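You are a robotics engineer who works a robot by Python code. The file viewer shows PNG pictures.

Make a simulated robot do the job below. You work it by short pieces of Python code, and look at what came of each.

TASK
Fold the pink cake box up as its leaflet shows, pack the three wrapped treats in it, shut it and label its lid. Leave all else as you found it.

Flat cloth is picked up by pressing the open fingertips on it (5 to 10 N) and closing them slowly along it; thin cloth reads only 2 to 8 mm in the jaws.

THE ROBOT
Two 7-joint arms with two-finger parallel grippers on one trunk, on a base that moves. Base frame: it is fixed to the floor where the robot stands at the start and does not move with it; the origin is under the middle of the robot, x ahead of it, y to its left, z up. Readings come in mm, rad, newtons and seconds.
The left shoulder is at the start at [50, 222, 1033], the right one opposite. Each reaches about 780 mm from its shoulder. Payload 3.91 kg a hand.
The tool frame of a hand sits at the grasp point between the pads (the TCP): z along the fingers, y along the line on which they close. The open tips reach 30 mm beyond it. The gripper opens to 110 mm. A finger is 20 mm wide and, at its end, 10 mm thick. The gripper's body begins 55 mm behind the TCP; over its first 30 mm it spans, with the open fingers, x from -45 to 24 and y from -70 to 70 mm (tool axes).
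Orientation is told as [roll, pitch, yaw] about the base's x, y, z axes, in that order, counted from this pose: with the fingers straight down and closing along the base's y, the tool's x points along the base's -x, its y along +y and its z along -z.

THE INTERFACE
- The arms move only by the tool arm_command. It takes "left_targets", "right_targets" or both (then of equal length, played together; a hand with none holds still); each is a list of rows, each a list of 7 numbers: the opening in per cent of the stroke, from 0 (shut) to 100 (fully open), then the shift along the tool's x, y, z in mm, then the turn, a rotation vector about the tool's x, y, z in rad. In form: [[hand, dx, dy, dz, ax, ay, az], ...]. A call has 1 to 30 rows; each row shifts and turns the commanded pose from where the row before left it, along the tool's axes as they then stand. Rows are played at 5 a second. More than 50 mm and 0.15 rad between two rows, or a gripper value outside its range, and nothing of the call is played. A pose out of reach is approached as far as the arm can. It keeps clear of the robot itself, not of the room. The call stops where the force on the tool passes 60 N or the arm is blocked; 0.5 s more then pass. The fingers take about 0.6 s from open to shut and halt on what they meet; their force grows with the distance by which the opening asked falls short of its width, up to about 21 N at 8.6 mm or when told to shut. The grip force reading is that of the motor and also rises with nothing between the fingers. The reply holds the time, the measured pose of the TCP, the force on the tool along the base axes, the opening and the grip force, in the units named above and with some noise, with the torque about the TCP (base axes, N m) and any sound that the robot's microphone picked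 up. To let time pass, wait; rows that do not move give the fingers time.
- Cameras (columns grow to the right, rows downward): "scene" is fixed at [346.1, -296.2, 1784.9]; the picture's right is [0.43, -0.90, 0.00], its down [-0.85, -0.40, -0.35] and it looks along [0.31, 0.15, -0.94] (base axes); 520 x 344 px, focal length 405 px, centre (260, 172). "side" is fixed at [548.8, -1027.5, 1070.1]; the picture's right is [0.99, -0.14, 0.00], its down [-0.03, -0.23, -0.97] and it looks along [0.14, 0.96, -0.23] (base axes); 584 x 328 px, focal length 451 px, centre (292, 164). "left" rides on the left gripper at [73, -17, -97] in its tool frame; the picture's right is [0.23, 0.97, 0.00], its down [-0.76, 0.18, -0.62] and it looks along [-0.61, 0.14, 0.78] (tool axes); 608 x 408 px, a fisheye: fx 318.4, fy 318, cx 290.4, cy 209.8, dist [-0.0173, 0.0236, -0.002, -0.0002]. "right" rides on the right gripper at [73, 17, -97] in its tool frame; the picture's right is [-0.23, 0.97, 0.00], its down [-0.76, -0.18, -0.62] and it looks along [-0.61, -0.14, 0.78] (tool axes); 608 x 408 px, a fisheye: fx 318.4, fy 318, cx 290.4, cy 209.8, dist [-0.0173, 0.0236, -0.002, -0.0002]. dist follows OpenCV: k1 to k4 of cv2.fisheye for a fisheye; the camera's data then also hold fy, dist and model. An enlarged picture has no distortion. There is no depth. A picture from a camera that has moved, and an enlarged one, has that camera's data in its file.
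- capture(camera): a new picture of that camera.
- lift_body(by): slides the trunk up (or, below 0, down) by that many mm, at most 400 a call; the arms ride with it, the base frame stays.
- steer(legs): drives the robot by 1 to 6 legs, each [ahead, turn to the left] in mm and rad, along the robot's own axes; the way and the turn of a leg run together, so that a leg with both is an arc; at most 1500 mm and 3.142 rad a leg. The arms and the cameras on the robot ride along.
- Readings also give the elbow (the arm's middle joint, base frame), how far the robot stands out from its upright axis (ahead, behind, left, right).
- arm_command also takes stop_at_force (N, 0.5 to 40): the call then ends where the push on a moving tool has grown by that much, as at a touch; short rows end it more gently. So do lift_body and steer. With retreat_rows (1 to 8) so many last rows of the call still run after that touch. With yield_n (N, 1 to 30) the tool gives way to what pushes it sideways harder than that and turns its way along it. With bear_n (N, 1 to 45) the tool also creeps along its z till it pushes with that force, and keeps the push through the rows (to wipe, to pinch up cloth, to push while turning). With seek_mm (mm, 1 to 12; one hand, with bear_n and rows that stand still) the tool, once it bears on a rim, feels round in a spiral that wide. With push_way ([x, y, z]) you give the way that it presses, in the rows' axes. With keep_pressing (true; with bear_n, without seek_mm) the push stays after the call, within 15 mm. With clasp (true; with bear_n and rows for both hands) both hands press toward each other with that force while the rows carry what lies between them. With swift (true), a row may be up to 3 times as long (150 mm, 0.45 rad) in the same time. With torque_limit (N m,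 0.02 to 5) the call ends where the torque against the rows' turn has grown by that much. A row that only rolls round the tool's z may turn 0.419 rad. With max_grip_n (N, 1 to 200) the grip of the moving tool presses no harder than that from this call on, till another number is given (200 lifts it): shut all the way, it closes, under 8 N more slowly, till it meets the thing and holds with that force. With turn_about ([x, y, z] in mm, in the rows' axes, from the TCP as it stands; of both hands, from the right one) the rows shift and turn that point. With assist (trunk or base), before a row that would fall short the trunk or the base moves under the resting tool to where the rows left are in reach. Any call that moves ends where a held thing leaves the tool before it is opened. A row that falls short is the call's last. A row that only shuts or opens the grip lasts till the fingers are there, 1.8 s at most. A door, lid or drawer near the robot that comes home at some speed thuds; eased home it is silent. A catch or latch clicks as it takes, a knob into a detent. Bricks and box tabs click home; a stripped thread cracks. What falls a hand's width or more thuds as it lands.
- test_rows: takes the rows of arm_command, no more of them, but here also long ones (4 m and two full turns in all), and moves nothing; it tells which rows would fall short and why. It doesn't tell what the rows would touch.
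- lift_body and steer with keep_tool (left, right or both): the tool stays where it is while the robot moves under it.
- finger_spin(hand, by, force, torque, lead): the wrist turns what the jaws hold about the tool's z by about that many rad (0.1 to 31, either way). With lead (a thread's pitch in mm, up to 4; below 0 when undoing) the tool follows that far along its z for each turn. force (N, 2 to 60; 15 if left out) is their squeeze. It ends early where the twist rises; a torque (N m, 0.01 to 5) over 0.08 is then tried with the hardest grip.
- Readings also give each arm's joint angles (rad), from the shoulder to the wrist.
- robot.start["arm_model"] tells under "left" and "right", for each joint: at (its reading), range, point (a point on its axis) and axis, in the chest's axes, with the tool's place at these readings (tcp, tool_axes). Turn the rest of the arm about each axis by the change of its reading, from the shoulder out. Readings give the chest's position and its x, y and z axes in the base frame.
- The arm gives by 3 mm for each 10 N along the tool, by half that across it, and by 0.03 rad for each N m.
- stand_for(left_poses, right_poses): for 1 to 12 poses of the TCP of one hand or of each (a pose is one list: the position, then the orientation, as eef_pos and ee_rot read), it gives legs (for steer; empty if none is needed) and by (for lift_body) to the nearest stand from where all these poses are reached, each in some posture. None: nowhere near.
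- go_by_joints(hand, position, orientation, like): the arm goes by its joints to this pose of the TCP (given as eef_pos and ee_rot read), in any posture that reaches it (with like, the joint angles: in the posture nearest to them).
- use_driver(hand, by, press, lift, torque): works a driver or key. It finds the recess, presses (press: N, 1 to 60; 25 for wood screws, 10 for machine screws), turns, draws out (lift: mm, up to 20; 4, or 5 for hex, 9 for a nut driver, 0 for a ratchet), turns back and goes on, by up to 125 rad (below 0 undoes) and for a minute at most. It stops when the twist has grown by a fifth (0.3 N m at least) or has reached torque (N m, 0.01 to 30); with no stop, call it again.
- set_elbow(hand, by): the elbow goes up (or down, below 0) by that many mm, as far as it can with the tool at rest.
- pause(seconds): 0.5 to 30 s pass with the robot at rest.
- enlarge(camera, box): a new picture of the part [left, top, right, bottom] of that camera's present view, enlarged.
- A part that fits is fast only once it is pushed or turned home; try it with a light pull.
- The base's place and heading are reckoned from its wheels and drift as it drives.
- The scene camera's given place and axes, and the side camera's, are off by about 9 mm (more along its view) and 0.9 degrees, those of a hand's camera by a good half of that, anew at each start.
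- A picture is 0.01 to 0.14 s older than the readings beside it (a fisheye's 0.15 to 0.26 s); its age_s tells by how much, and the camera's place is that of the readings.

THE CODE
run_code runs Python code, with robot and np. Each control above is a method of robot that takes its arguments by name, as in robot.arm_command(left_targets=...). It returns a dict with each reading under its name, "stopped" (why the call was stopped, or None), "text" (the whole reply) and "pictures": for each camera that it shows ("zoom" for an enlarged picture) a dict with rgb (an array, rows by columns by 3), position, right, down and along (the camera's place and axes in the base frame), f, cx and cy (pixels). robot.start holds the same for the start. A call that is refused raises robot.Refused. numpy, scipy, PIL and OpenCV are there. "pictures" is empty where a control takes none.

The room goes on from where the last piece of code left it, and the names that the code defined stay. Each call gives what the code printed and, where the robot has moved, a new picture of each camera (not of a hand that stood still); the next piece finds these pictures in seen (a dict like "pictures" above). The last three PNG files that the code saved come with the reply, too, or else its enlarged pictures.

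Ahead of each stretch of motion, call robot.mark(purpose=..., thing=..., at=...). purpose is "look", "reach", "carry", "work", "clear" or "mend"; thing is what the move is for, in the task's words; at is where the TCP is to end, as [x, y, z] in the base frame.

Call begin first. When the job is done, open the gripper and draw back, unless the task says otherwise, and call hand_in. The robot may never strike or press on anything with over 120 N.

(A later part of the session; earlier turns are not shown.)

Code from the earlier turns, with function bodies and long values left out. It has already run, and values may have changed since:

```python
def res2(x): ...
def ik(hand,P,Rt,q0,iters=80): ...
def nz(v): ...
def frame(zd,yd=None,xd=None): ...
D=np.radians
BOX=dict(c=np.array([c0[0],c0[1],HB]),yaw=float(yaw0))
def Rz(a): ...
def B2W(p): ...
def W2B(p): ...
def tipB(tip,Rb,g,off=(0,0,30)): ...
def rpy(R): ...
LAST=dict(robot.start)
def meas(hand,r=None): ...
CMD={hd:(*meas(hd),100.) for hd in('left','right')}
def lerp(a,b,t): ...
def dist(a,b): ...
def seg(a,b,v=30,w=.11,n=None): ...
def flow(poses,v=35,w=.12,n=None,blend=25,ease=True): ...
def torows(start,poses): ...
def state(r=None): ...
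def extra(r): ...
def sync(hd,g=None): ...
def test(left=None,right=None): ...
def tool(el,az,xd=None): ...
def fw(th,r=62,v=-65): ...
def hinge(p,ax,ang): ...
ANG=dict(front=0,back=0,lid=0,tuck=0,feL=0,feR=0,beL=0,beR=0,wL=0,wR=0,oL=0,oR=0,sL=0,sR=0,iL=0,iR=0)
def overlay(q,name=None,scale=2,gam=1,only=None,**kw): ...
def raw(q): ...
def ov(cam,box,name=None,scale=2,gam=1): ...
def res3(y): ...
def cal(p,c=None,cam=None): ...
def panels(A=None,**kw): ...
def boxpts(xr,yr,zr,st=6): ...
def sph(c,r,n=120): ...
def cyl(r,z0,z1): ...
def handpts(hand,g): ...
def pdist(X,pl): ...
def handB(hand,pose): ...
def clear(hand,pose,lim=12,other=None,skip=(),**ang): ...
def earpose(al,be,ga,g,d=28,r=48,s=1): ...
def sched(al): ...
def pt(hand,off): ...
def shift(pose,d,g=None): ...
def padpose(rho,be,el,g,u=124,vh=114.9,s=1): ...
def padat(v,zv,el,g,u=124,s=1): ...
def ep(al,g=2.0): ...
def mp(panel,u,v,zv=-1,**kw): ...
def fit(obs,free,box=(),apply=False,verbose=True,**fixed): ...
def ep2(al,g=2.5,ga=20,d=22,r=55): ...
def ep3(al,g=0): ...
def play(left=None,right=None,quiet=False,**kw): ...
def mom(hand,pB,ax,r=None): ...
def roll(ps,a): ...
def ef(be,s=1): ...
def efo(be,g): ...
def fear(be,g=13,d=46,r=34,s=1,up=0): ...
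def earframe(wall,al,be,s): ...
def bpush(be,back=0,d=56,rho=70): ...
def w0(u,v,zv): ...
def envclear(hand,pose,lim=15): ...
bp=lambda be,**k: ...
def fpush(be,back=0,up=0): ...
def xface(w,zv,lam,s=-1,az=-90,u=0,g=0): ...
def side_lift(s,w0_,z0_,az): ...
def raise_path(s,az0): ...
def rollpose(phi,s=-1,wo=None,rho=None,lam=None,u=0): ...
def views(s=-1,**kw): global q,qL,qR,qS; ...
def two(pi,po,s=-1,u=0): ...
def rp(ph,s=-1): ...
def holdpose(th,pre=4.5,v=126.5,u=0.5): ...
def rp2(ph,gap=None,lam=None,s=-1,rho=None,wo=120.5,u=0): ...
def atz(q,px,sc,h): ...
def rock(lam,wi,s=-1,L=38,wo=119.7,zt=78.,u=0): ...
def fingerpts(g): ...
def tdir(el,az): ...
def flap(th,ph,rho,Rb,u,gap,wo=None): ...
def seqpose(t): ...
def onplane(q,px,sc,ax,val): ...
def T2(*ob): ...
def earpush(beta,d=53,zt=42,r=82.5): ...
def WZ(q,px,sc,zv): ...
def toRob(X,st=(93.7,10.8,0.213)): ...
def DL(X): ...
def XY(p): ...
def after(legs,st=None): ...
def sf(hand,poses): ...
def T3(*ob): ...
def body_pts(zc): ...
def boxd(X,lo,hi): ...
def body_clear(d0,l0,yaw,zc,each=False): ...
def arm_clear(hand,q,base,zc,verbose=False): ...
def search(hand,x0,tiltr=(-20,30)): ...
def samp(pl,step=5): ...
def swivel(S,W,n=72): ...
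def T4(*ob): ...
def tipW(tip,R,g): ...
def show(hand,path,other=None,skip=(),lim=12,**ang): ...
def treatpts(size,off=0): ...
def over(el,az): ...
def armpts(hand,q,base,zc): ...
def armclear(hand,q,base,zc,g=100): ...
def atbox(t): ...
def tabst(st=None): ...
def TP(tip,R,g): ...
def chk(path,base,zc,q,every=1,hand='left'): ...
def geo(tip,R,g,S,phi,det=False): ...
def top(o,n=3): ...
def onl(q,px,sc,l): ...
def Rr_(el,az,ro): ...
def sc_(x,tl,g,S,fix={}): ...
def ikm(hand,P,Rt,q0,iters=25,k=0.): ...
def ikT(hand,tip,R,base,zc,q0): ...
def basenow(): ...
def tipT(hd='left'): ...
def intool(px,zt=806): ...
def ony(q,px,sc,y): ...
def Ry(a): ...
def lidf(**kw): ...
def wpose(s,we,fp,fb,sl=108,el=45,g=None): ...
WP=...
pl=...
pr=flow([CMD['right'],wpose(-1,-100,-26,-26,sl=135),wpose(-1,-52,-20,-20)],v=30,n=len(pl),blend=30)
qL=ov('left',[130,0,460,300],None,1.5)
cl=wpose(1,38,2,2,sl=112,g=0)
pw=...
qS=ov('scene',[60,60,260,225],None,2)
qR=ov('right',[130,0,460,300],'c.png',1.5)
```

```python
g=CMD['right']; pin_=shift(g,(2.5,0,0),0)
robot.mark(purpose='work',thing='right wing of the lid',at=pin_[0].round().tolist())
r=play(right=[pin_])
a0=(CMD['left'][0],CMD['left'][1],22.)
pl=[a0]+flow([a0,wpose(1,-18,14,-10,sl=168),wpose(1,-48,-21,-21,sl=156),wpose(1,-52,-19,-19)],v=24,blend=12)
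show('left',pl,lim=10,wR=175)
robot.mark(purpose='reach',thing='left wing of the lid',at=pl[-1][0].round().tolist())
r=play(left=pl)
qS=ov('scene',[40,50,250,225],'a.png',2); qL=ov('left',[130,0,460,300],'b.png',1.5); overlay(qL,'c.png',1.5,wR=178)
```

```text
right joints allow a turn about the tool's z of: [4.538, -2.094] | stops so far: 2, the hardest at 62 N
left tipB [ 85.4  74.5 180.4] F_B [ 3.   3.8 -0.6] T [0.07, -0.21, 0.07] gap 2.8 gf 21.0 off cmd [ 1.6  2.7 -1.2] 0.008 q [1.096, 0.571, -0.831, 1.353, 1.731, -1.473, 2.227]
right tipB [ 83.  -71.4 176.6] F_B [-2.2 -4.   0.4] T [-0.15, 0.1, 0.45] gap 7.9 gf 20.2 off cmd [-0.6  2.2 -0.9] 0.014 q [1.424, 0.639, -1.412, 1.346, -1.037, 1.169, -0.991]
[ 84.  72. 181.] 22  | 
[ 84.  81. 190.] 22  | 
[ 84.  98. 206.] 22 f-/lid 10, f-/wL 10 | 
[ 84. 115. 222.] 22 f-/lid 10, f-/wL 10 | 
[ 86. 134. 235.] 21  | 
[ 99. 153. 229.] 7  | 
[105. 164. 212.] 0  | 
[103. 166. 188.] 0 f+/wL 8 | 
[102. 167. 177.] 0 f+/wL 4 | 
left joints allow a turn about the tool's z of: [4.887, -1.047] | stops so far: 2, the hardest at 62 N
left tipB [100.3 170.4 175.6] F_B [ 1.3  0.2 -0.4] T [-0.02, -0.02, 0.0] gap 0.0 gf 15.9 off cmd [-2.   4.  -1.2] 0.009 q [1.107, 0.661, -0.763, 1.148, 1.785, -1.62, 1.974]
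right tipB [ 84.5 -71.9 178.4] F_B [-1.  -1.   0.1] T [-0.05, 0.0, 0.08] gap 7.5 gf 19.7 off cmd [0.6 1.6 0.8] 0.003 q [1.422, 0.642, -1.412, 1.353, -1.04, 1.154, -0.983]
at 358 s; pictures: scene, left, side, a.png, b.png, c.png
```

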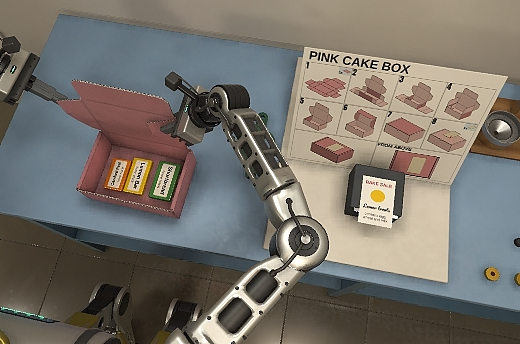

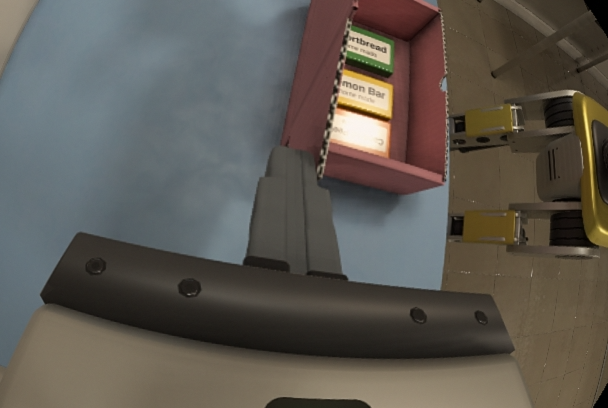

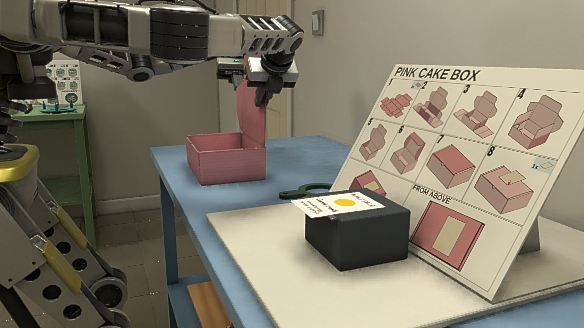

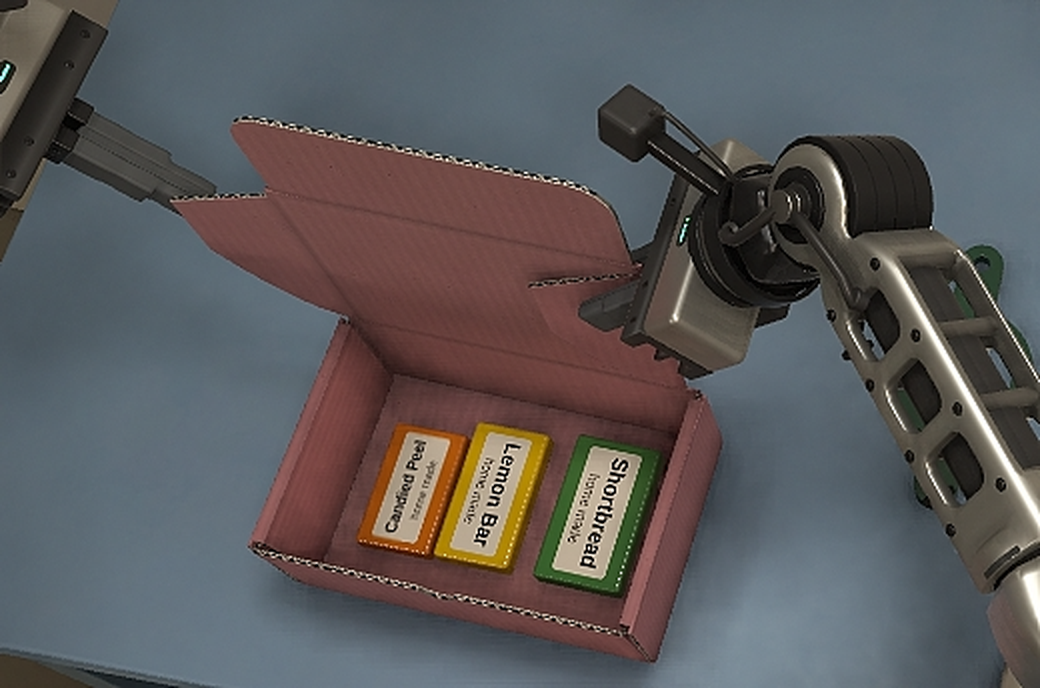

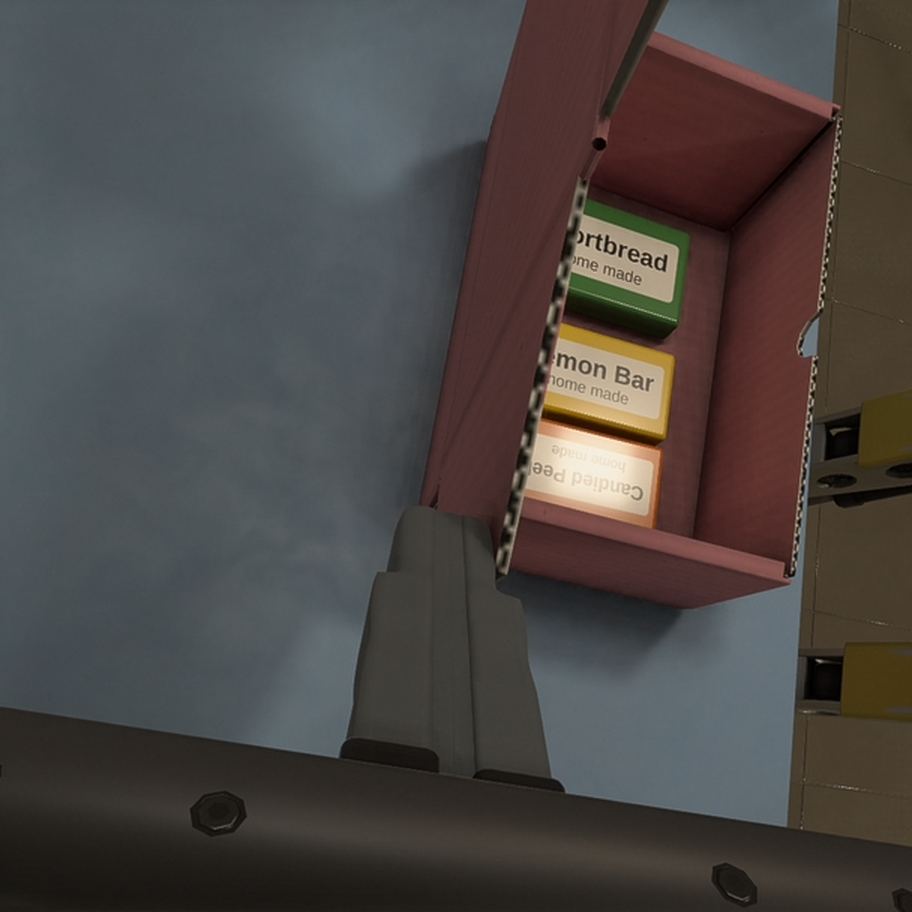

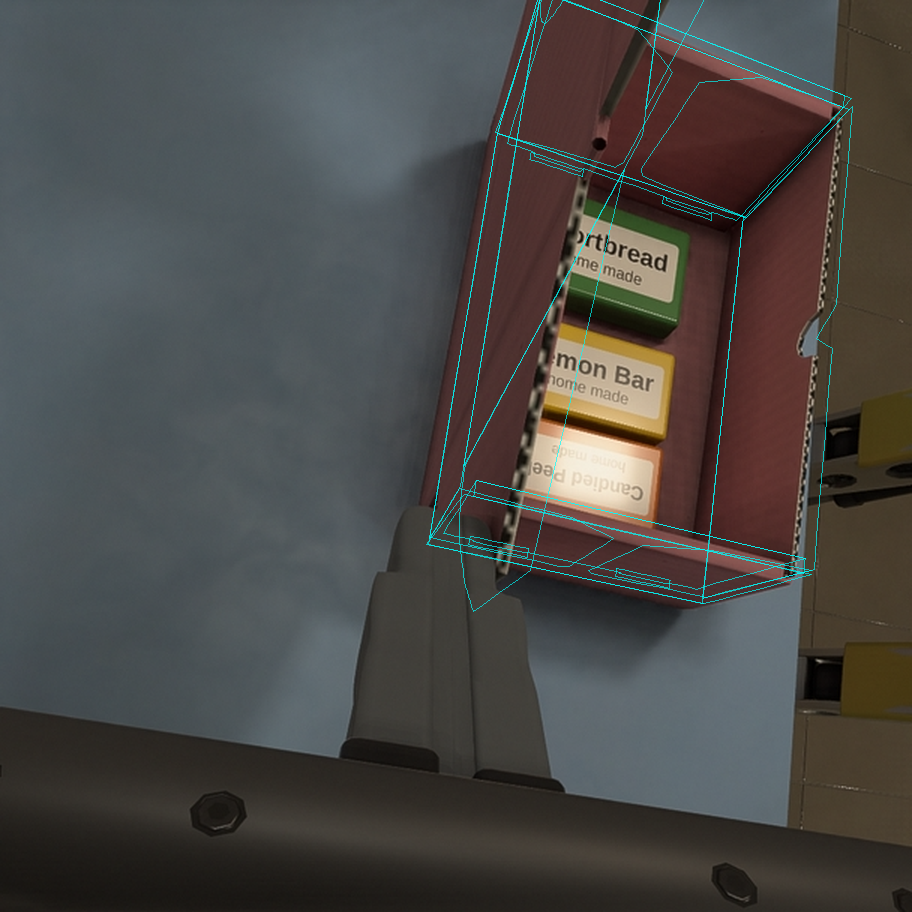

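```python
fit([(qS,(171,199),2,'wL',(274,176)),(qS,(655,661),2,'oR',(-78,-118.5)),(qS,(250,547),2,'oL',(-78,197)),(qS,(722,435),2,'oR',(78,-118.5)),(qS,(529,286),2,'wR',(274,-176)),(qL,(599,144),1.5,'lid',(305,107.5)),(qL,(503,573),1.5,'wL',(274,176)),(qL,(790,584),1.5,'oL',(-78,197)),(qL,(690,609),1.5,'oL',(-78,118.5)),(qL,(838,106),1.5,'oR',(-78,-197))],{'lid':0,'wL':0,'wR':172},('u','v','yaw'),apply=True)
sync('left'); print(pt('left',(10,0,30)).round(1))
pw=flow([CMD['left']]+[wpose(1,we,fp,fb) for we,fp,fb in [(-51,-6,-6),(-44,19,-4),(-24,36,-4),(2,44,-4)]],v=9,blend=8)
robot.mark(purpose='work',thing='left wing of the lid',at=wpose(1,40,1,-1)[0].round().tolist())
r=play(left=pw,stop_at_force=12)
qS=ov('scene',[40,50,250,225],'a.png',2); qL=ov('left',[130,0,460,300],'b.png',1.5)
```

```text
{'lid': 0.4, 'wL': 1.0, 'wR': 171.2, 'u': 7.8, 'v': 3.9, 'yaw': -0.9} res mm [-1.3  0.5 -0.2 -1.2  0.3 -0.4 -1.8  1.3 -0.5 -0.1  0.3 -2.  -2.2  0.5  0.7 -1.  -1.8  0.3  1.5 -1.8]
[ 90.3 161.  182.7]
left joints allow a turn about the tool's z of: [5.061, -0.873] | stops so far: 2, the hardest at 62 N
left tipB [ 62.1 111.4 176.9] F_B [ 0.3  2.  -0.6] T [0.06, 0.01, -0.03] gap 47.0 gf 0.1 off cmd [-0.  -1.2 -1.1] 0.001 q [1.058, 0.667, -0.798, 1.393, 1.772, -1.51, 2.149]
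right tipB [ 77.6 -73.9 177.2] F_B [-0.1 -3.3  0.3] T [0.07, -0.02, 0.23] gap 7.5 gf 19.9 off cmd [ 0.3  2.3 -0.4] 0.004 q [1.421, 0.641, -1.412, 1.347, -1.038, 1.157, -0.988]
at 361 s; pictures: scene, left, side, a.png, b.png
```

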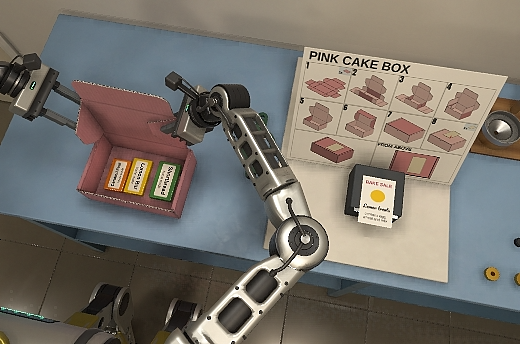

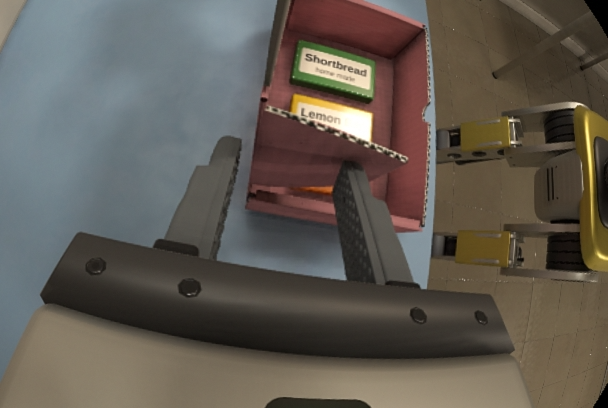

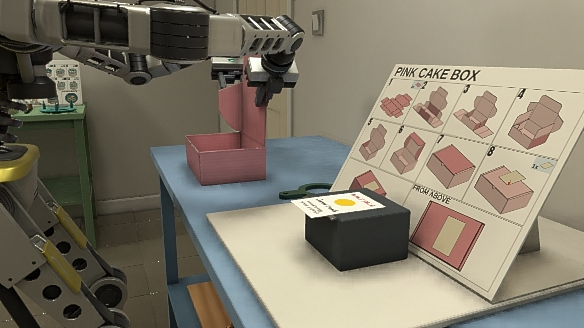

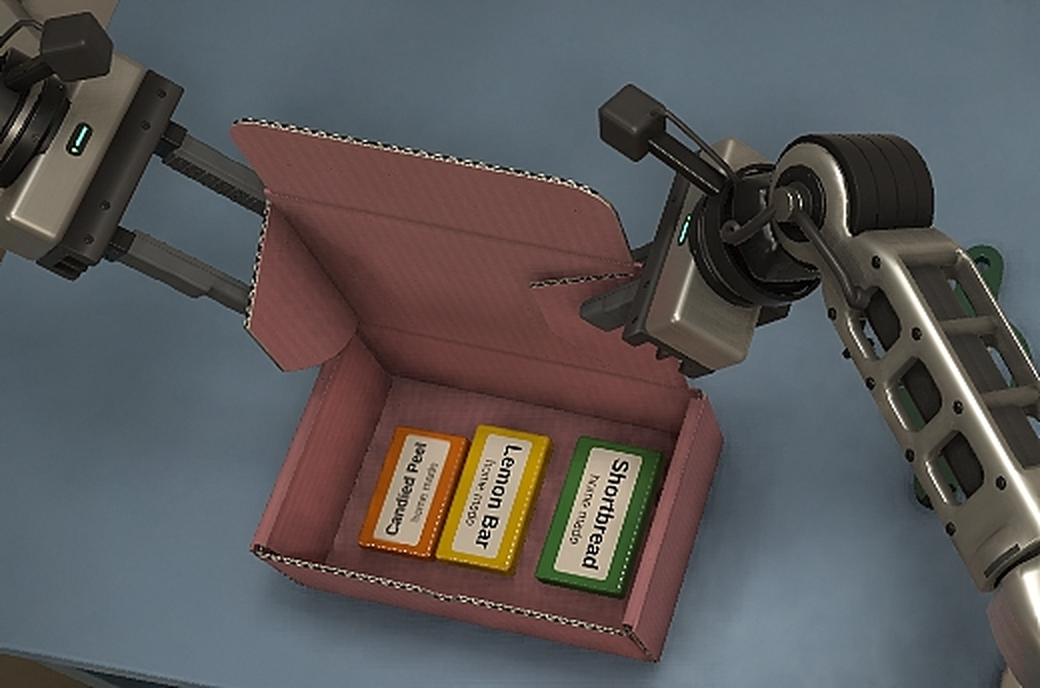

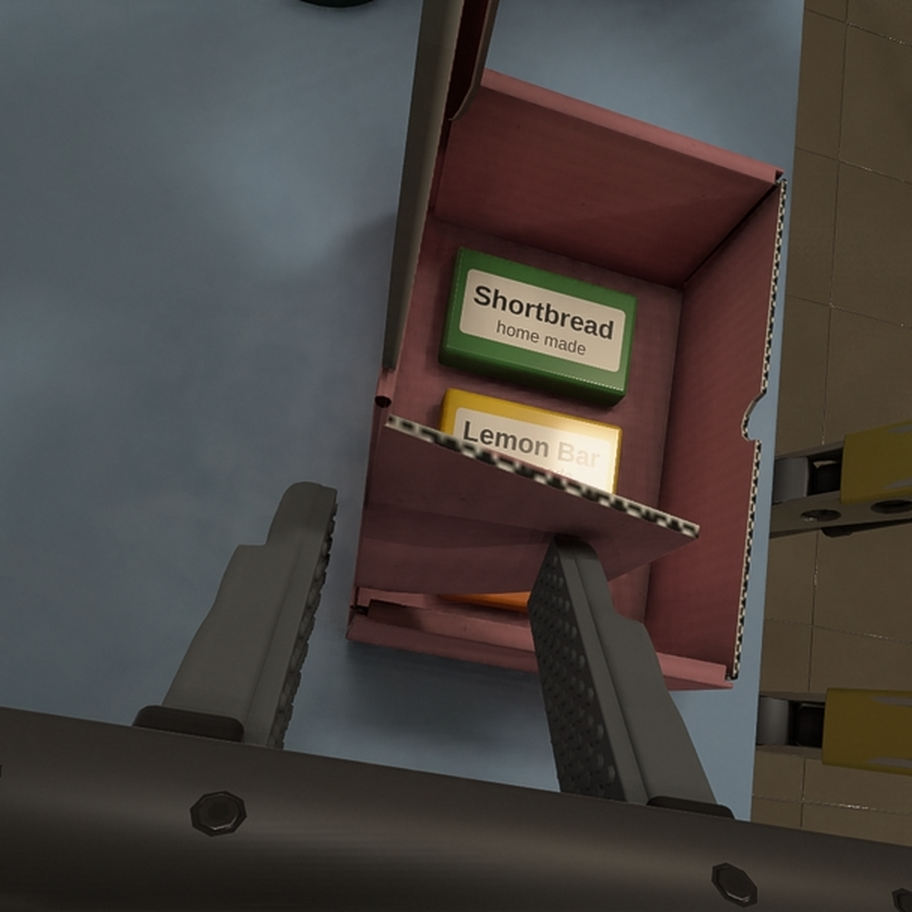

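```python
sync('left')
pw=flow([CMD['left']]+[wpose(1,we,fp,fb) for we,fp,fb in [(22,40,-4.5),(36,27,-2.5),(42,13,-1.5),(42,6,-1.2)]],v=8,blend=8)
robot.mark(purpose='work',thing='left wing of the lid',at=pw[-1][0].round().tolist())
r=play(left=pw,stop_at_force=14)
qS=ov('scene',[40,50,250,225],'a.png',2); qL=ov('left',[130,0,460,300],'b.png',1.5)
```

```text
left joints allow a turn about the tool's z of: [5.061, -0.873] | stops so far: 2, the hardest at 62 N
left tipB [ 80.9  71.9 177.5] F_B [0.  3.8 0.9] T [-0.02, 0.14, -0.14] gap 8.9 gf 2.4 off cmd [ 1.4 -0.7 -0. ] 0.005 q [1.103, 0.55, -0.831, 1.307, 1.723, -1.487, 2.171]
right tipB [ 78.5 -75.6 177. ] F_B [ 1.6 -4.9 -0.9] T [-0.02, -0.05, 0.05] gap 7.5 gf 19.7 off cmd [ 1.   0.6 -0.5] 0.007 q [1.422, 0.642, -1.414, 1.349, -1.044, 1.154, -0.981]
at 364 s; pictures: scene, left, side, a.png, b.png
```

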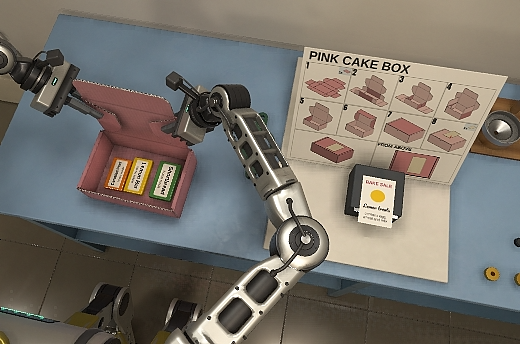

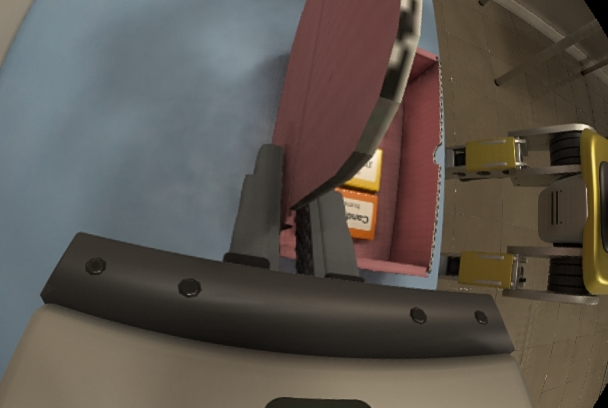

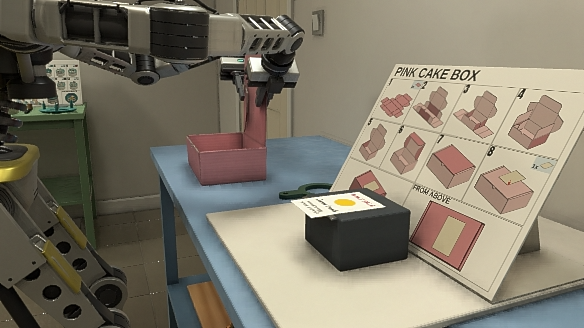

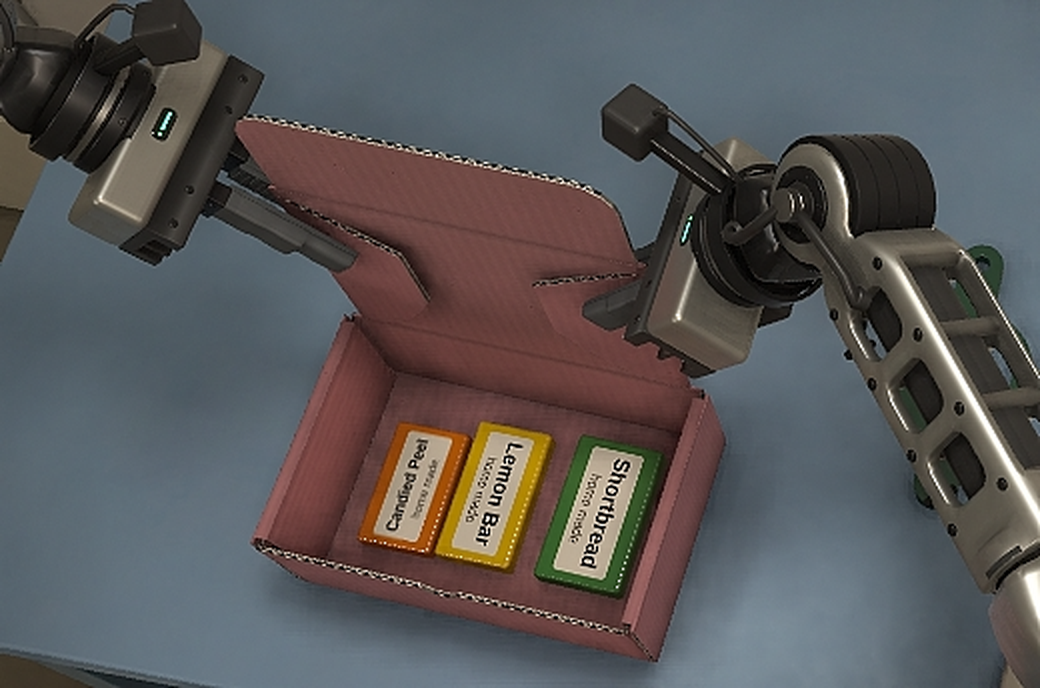

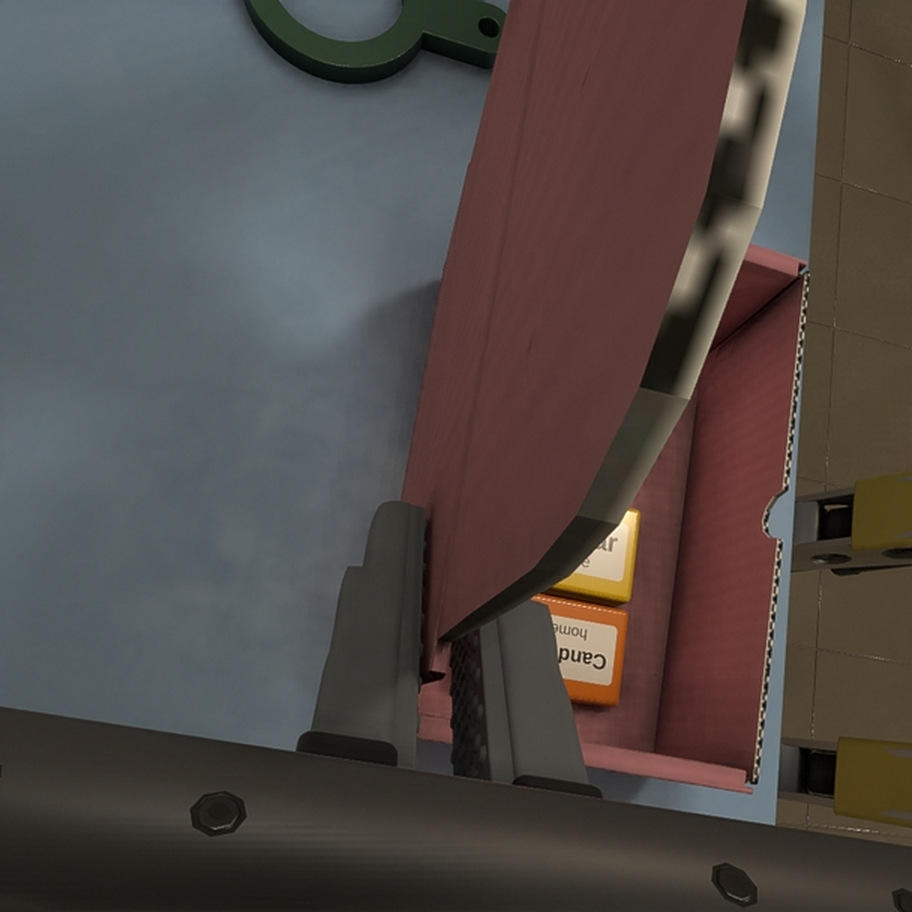

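```python
ANG['wL']=171; ANG['wR']=171
print(ANG)
def tpose(w,fp,fb,de=0,v=0,el=65,**kw):
    "lowest edge of the front pad at w below the tuck's crease and fp in front of the lid; de: lean toward the front"
    o,e,n=lidf(**kw); M=np.column_stack([-n,[0,1,0],e]); Rb=M@Ry(de)@over(el,90); gap=(fp-fb)/np.cos(D(de))
    X=o+e*(150-w)+n*fp+np.array([0,v,0]); sg=np.sign(Rb[:,1]@n)
    return tipB(X,Rb,gap/1.1,(-10,sg*gap/2,30))
p=tpose(0,40,-4,10); print((Rz(BOX['yaw']).T@p[1]).round(2))
rel=[wpose(-1,we,fp,fb) for we,fp,fb in [(41,8,-3),(35,26,-4),(20,39,-6),(-1,43,-7),(-18,42,-8)]]
go=[wpose(-1,-48,20,-14,sl=160),tpose(-58,-27,-27,v=-135,el=52),tpose(-54,-27,-27,v=-70,el=60),tpose(-52,-22,-22,v=-8)]
pr1=flow([CMD['right']]+rel,v=12,blend=8,ease=True); pr2=flow([pr1[-1]]+go,v=30,blend=16)
lp=(CMD['left'][0],CMD['left'][1],7)
show('right',pr2,lim=12,other=lp,wR=88)
TW=[(0,-52,-10,-10,0),(30,-45.5,16,-4,0),(60,-26,33,-4,0),(88,-3,41,-3,4)]
for al,w_,fp,fb,de in TW:
    p=tpose(w_,fp,fb,de,v=-8); print(al,round(p[2]),clear('right',p,12,other=lp,wR=88,tuck=al),'| left:',clear('left',lp,14,tuck=al,skip=('lid','wL')))
q,w=chk(pr1+pr2+flow([pr2[-1]]+[tpose(w_,fp,fb,de,v=-8) for al,w_,fp,fb,de in TW],v=20),*basenow(),np.array(LAST['right_joint angles']),3,'right')
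```

```text
{'front': 88, 'back': 88, 'lid': np.float64(0.4385140136510129), 'tuck': 0, 'feL': 89, 'feR': 89, 'beL': 89, 'beR': 89, 'wL': 171, 'wR': 171, 'oL': 90, 'oR': 90, 'sL': 90, 'sR': 90, 'iL': 90, 'iR': 90}
[[ 0.08  0.98 -0.18]
 [ 0.91 -0.    0.42]
 [ 0.41 -0.2  -0.89]]
[  68. -139.  189.] 42  | 
[  75. -152.  212.] 36  | 
[  84. -159.  236.] 28  | 
[  94. -147.  256.] 17  | 
[ 105. -135.  277.] 7  | 
[ 112. -116.  289.] 0  | 
[112. -90. 287.] 0  | 
[112. -64. 285.] 0 f-/tuck 10 | 
[110. -38. 284.] 0 f-/tuck 8 | 
[108. -12. 283.] 0 f-/tuck 6 | 
[107.   1. 282.] 0 f-/tuck 5 | 
0 0 f+/tuck 9, f-/tuck -1 | left: f+/tuck 6, f-/tuck 3, body/tuck 13
30 18 f-/tuck -0 | left: f+/tuck 6, f-/tuck 3, body/tuck 13
60 34 f-/tuck 1 | left: f+/tuck 5, f-/tuck 3, body/tuck 13
88 40 f+/lid 2, f+/tuck 2, f-/tuck 1 | left: f+/tuck 3, f-/tuck 3
[631. -92. 959.] 16 [ 1.42  0.66 -1.42  1.39 -1.06  1.12 -0.96] 0.0 0.88 elb [ 400. -420. 1107.] wr [ 631. -248. 1115.] 475 {'f+/box': 150, 'f-/box': 169, 'body/box': 182}
[ 619. -121.  960.] 43 [ 1.41  0.76 -1.41  1.46 -1.04  1.14 -0.99] 0.0 0.87 elb [ 383. -442. 1107.] wr [ 619. -277. 1115.] 464 {'f+/box': 172, 'body/leaf': 174, 'fore/leaf': 182}
[ 619. -148.  960.] 45 [ 1.4   0.81 -1.39  1.45 -1.02  1.18 -1.04] 0.0 0.83 elb [ 373. -454. 1107.] wr [ 619. -304. 1115.] 466 {'body/leaf': 155, 'fore/leaf': 173, 'neck/leaf': 173}
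[ 637. -175. 1017.] 28 [ 1.51  0.79 -1.36  1.32 -0.98  1.34 -1.05] 0.0 0.66 elb [ 379. -450. 1132.] wr [ 637. -328. 1175.] 487 {'body/leaf': 150, 'neck/leaf': 174, 'fore/leaf': 181}
[ 666. -133. 1071.] 0 [ 1.69  0.55 -1.4   1.09 -1.04  1.48 -0.95] 0.0 0.53 elb [ 418. -390. 1176.] wr [ 668. -264. 1247.] 522 {'body/leaf': 194, 'f+/box': 198, 'f-/box': 202}
[ 666.  -55. 1066.] 0 [ 1.75  0.31 -1.48  1.   -1.12  1.48 -0.82] 0.0 0.53 elb [ 441. -324. 1195.] wr [ 669. -159. 1260.] 533 {'f+/box': 142, 'f-/box': 147, 'body/box': 198}
[ 655.  -16. 1064.] 0 [ 1.78  0.21 -1.5   0.99 -1.15  1.47 -0.73] 0.0 0.54 elb [ 445. -294. 1203.] wr [ 658. -109. 1263.] 535 {'f+/box': 131, 'f-/box': 138, 'body/box': 161}
[ 624.  -15. 1023.] 38 [ 1.72  0.3  -1.53  1.2  -1.16  1.39 -0.63] 0.0 0.62 elb [ 444. -320. 1183.] wr [ 636. -108. 1222.] 506 {'f+/box': 113, 'body/box': 151, 'f-/box': 159}
[ 622.  -15. 1014.] 40 [ 1.7   0.29 -1.53  1.19 -1.15  1.39 -0.64] 0.0 0.62 elb [ 445. -319. 1178.] wr [ 639. -108. 1213.] 508 {'f+/box': 109, 'body/box': 142, 'cam/box': 154}
at 364 s; pictures: none, as the robot has not moved
```

```python
robot.mark(purpose='work',thing='left wing of the lid',at=CMD['left'][0].round().tolist())
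r=play(left=[shift(CMD['left'],(0,0,0),0)],quiet=True)
robot.mark(purpose='clear',thing='right wing of the lid',at=pr1[-1][0].round().tolist())
r=play(right=pr1,quiet=True)
robot.mark(purpose='reach',thing='tuck flap of the lid',at=pr2[-1][0].round().tolist())
if not r['stopped']: r=play(right=pr2)
qS=ov('scene',[40,40,250,225],'a.png',2); qD=ov('side',[180,10,320,195],'b.png',2); qL=ov('left',[200,0,560,300],'c.png',1.5)
```

```text
left_mean force: [-1.65, 4.05, 0.04] | right_mean force: [1.44, -4.52, -0.04] | left joints allow a turn about the tool's z of: [5.061, -0.873] | stops so far: 2, the hardest at 62 N
right joints allow a turn about the tool's z of: [4.538, -1.92] | stops so far: 2, the hardest at 62 N
right joints allow a turn about the tool's z of: [4.189, -2.269] | stops so far: 2, the hardest at 62 N
left tipB [ 80.1  71.4 177. ] F_B [-0.3  0.3  0. ] T [-0.1, 0.02, -0.15] gap 7.1 gf 21.2 off cmd [ 0.6 -1.  -0.6] 0.007 q [1.107, 0.546, -0.829, 1.306, 1.728, -1.491, 2.169]
right tipB [107.3   2.7 282.8] F_B [-0.1 -0.9  0. ] T [0.03, 0.0, 0.03] gap 0.0 gf 16.2 off cmd [0.4 1.7 0.7] 0.006 q [1.782, 0.164, -1.501, 0.892, -1.141, 1.494, -0.771]
at 374 s; pictures: scene, right, side, a.png, b.png, c.png
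```

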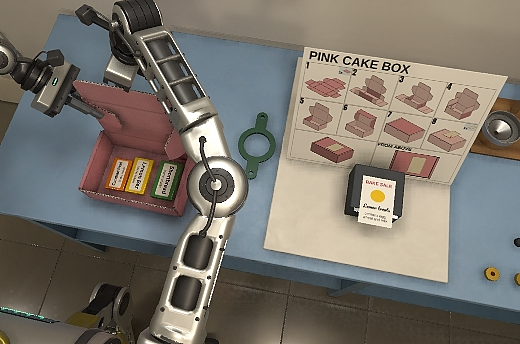

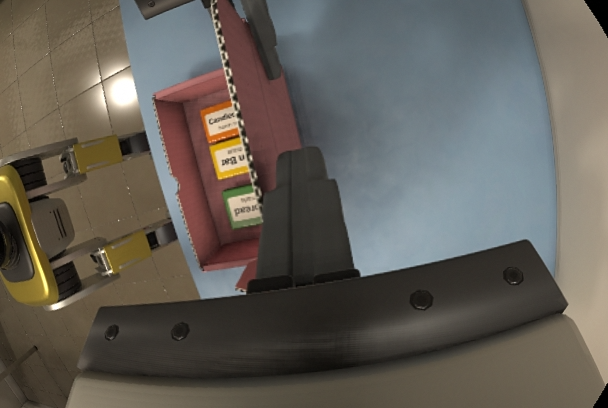

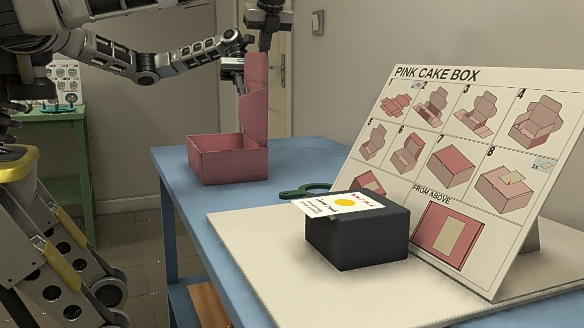

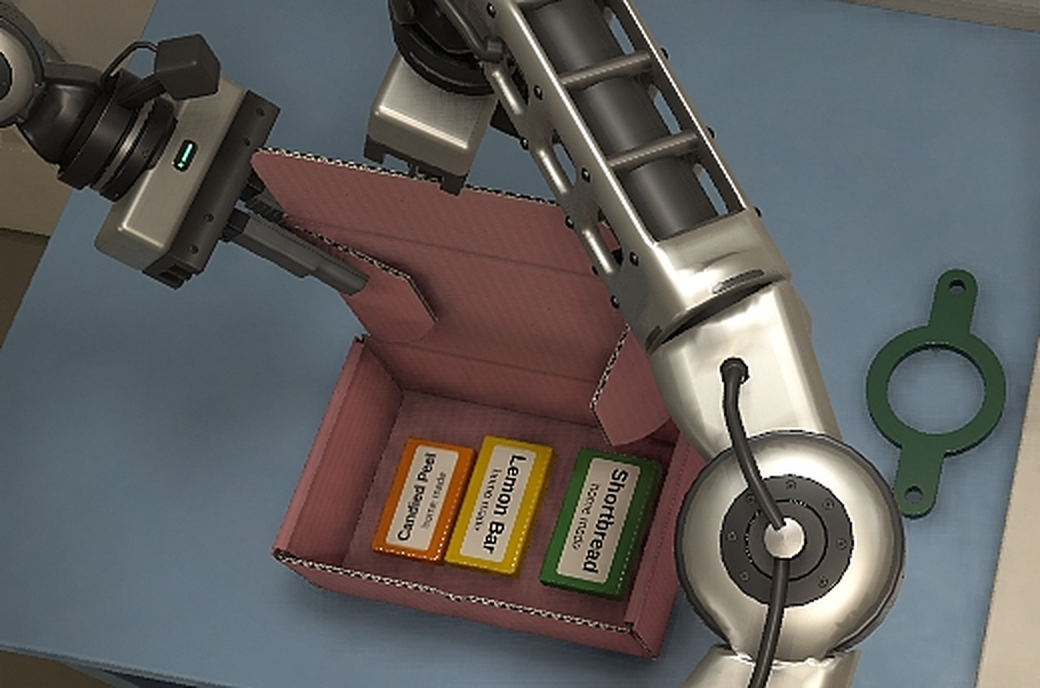

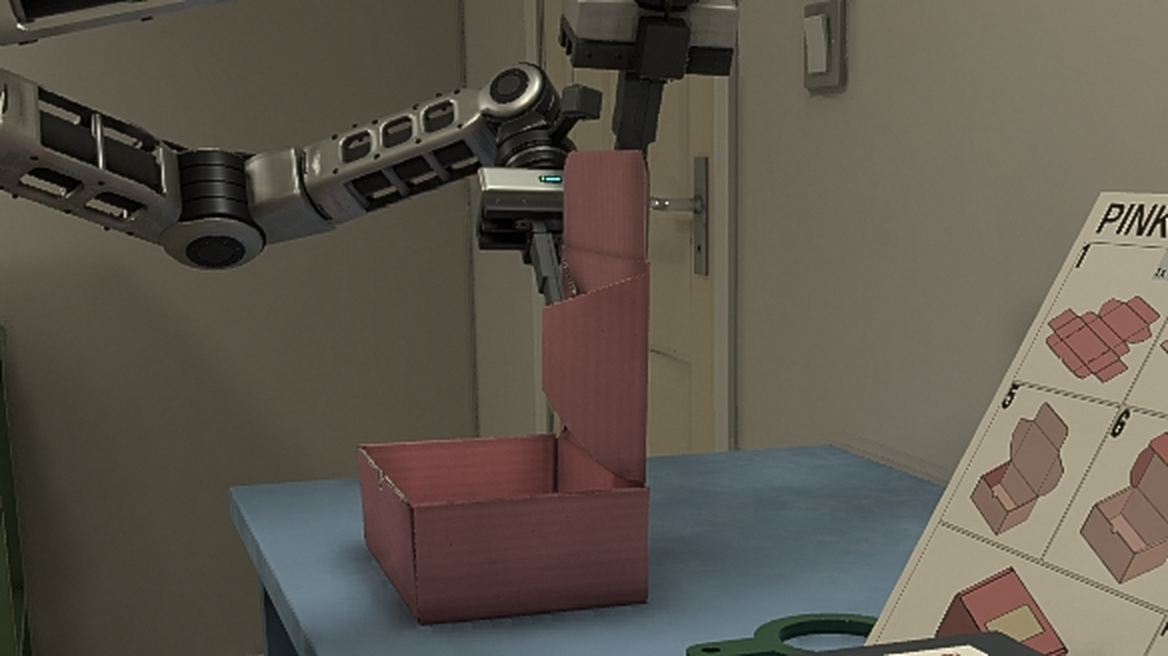

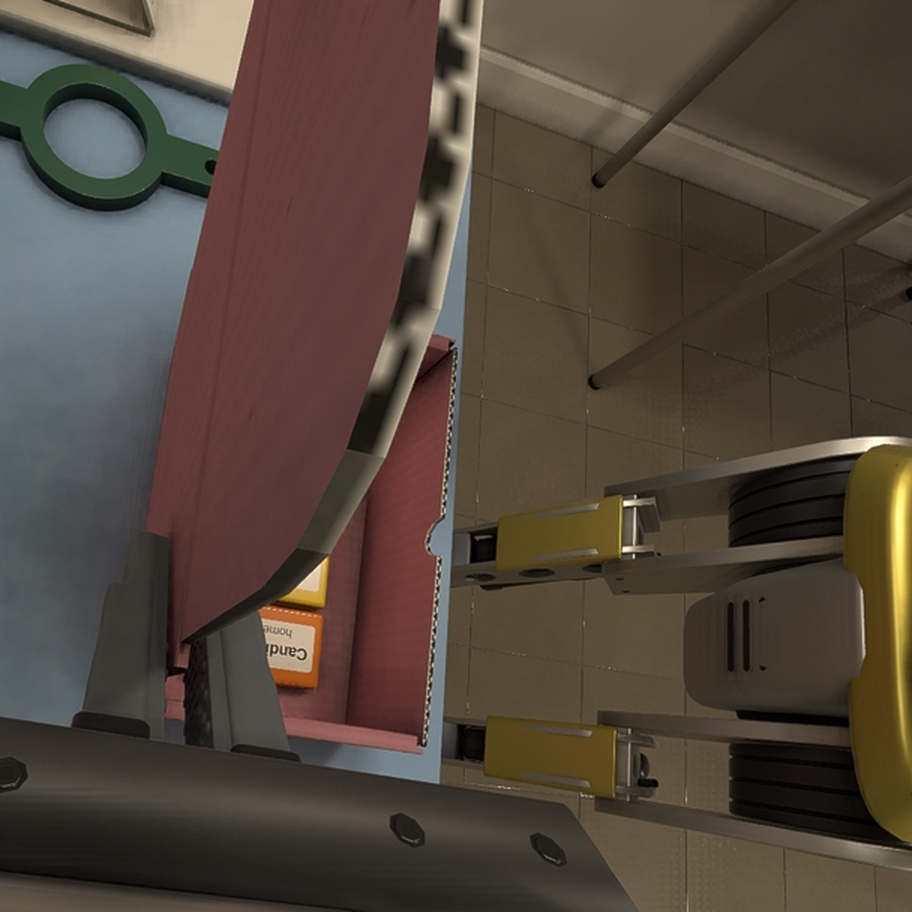

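```python
fit([(qS,(592,406),2,'wR',(274,-176)),(qS,(612,444),2,'wR',(221,-176)),(qS,(657,657),2,'oR',(-78,-118.5)),(qS,(273,555),2,'oL',(-78,197)),(qS,(409,276),2,'wL',(274,176)),
     (qD,(543,309),2,'wR',(274,-176)),(qD,(544,391),2,'wR',(221,-176)),(qD,(649,262),2,'lid',(305,-107.5)),(qD,(420,623),2,'oR',(-78,-118.5)),(qD,(648,602),2,'oR',(78,-118.5)),(qD,(648,489),2,'oR',(78,-197))],{'lid':0,'wL':171,'wR':90},('u','v','yaw'),apply=True)
sync('right')
pt_=flow([CMD['right']]+[tpose(w_,fp,fb,de,v=-8) for al,w_,fp,fb,de in TW],v=9,blend=8)
robot.mark(purpose='work',thing='tuck flap of the lid',at=pt_[-1][0].round().tolist())
r=play(right=pt_,stop_at_force=12)
qS=ov('scene',[40,40,250,225],'a.png',2); qD=ov('side',[180,10,320,195],'b.png',2); qR=ov('right',[100,0,460,300],'c.png',1.5)
```

```text
{'lid': 0.4, 'wL': 174.5, 'wR': 103.5, 'u': 1.6, 'v': -4.7, 'yaw': 0.5} res mm [ 0.4  0.6 -0.6  0.2 -0.7  1.1  0.2 -0.  -0.  -0.   0.6 -0.3 -0.1 -1.5 -0.4  0.5  1.   0.8  0.9 -0.6 -0.  -0.2]
right joints allow a turn about the tool's z of: [4.189, -2.269] | stops so far: 2, the hardest at 62 N
left tipB [ 78.9  75.5 176.9] F_B [-1.7 -0.2  0. ] T [0.04, -0.16, -0.21] gap 7.4 gf 21.2 off cmd [ 0.1 -1.2 -0.5] 0.009 q [1.108, 0.548, -0.833, 1.312, 1.719, -1.491, 2.171]
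right tipB [ 67.1   2.8 236. ] F_B [2.  0.8 5.7] T [0.01, 0.1, -0.01] gap 43.7 gf 0.1 off cmd [2.1 1.6 3.2] 0.004 q [1.7, 0.29, -1.515, 1.161, -1.145, 1.417, -0.66]
at 377 s; pictures: scene, right, side, a.png, b.png, c.png
```

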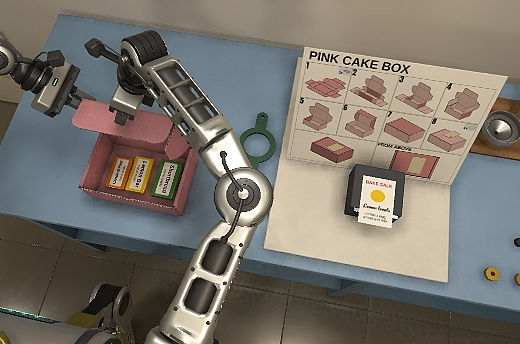

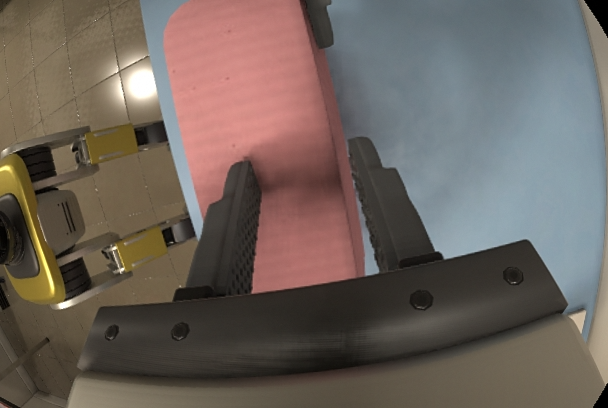

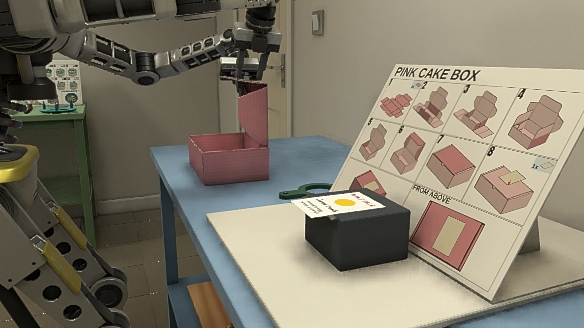

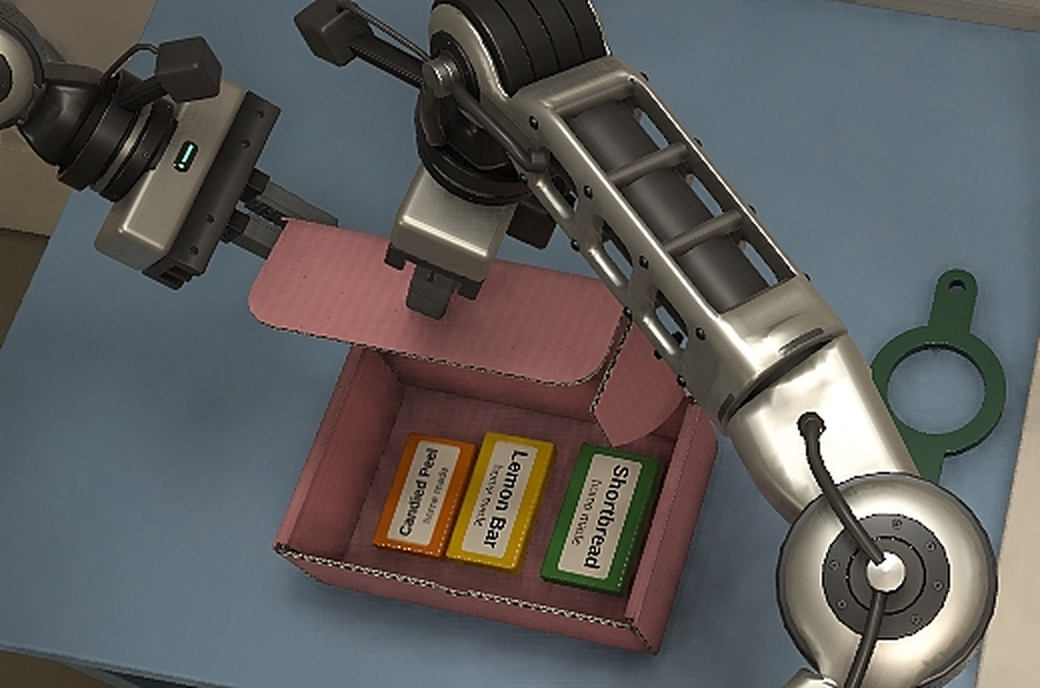

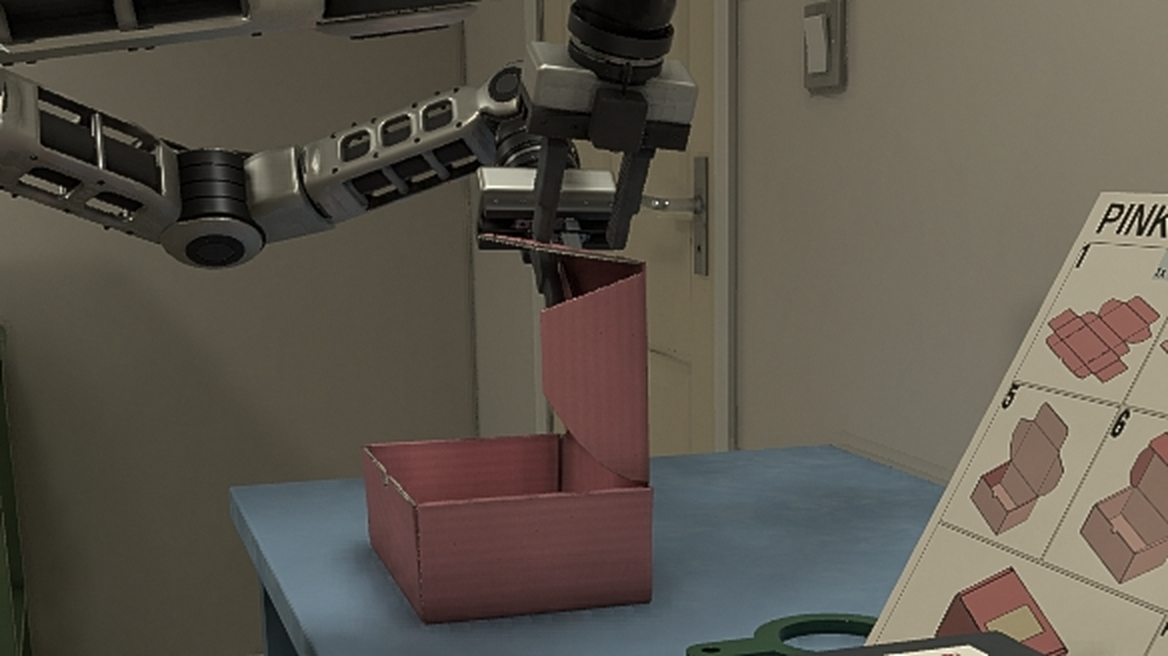

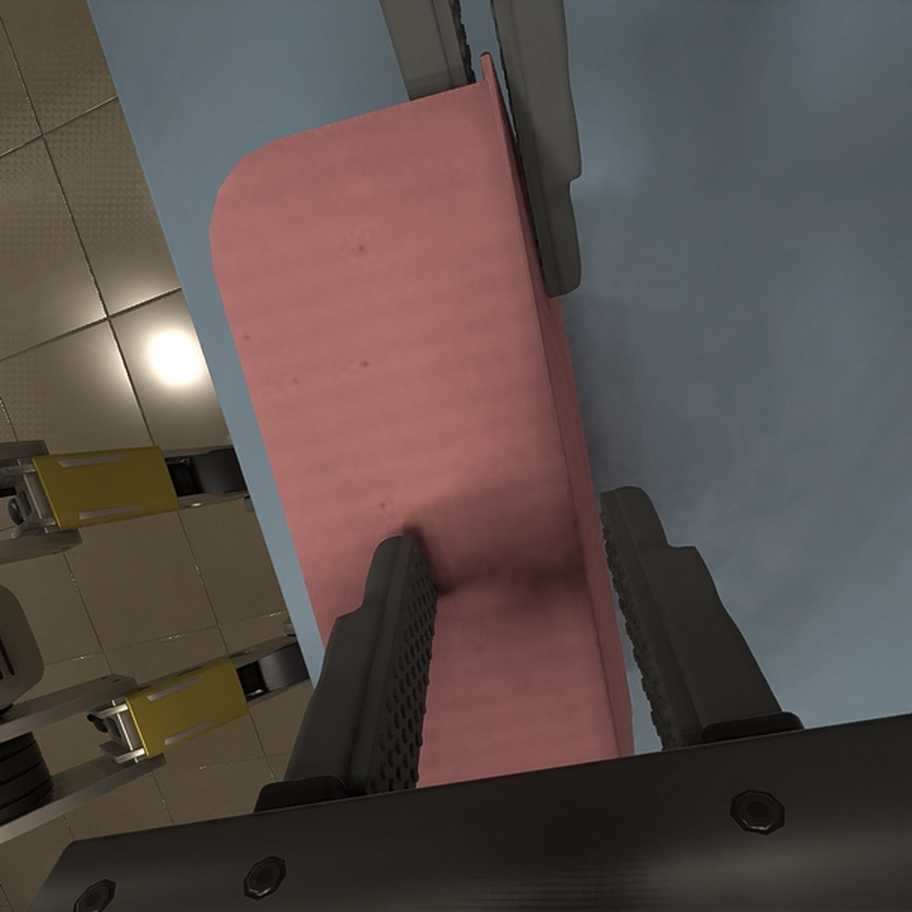

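```python
fit([(qS,(592,408),2,'wR',(274,-176)),(qS,(613,445),2,'wR',(221,-176)),(qS,(659,654),2,'oR',(-78,-118.5)),(qS,(275,549),2,'oL',(-78,197)),(qS,(626,313),2,'tuck',(305,-102.5)),
     (qD,(541,311),2,'wR',(274,-176)),(qD,(544,391),2,'wR',(221,-176)),(qD,(646,263),2,'lid',(305,-107.5)),(qD,(424,623),2,'oR',(-78,-118.5)),(qD,(652,602),2,'oR',(78,-118.5)),(qD,(652,488),2,'oR',(78,-197)),(qR,(487,55),1.5,'lid',(305,107.5)),(qR,(210,232),1.5,'tuck',(377,82))],{'lid':0,'tuck':85,'wR':100},('u','v','yaw'),apply=True)
qT1=ov('scene',[90,150,195,215],None,2); overlay(qT1,'a.png',2,only=('base','i','slot'))
qT2=ov('left',[330,150,470,290],'b.png',1.5)
```

```text
{'lid': 2.2, 'tuck': 68.3, 'wR': 104.1, 'u': 3.0, 'v': -0.3, 'yaw': -0.4} res mm [  0.2   1.4  -0.9  -0.1  -1.6   1.    0.1   0.3   4.5 -14.8   0.6   0.5   0.3   0.6  -0.5  -0.1   0.5   0.6   0.6  -0.6  -0.4   0.5   1.1  -0.7  -6.7   0.8]
at 377 s; pictures: a.png, b.png
```

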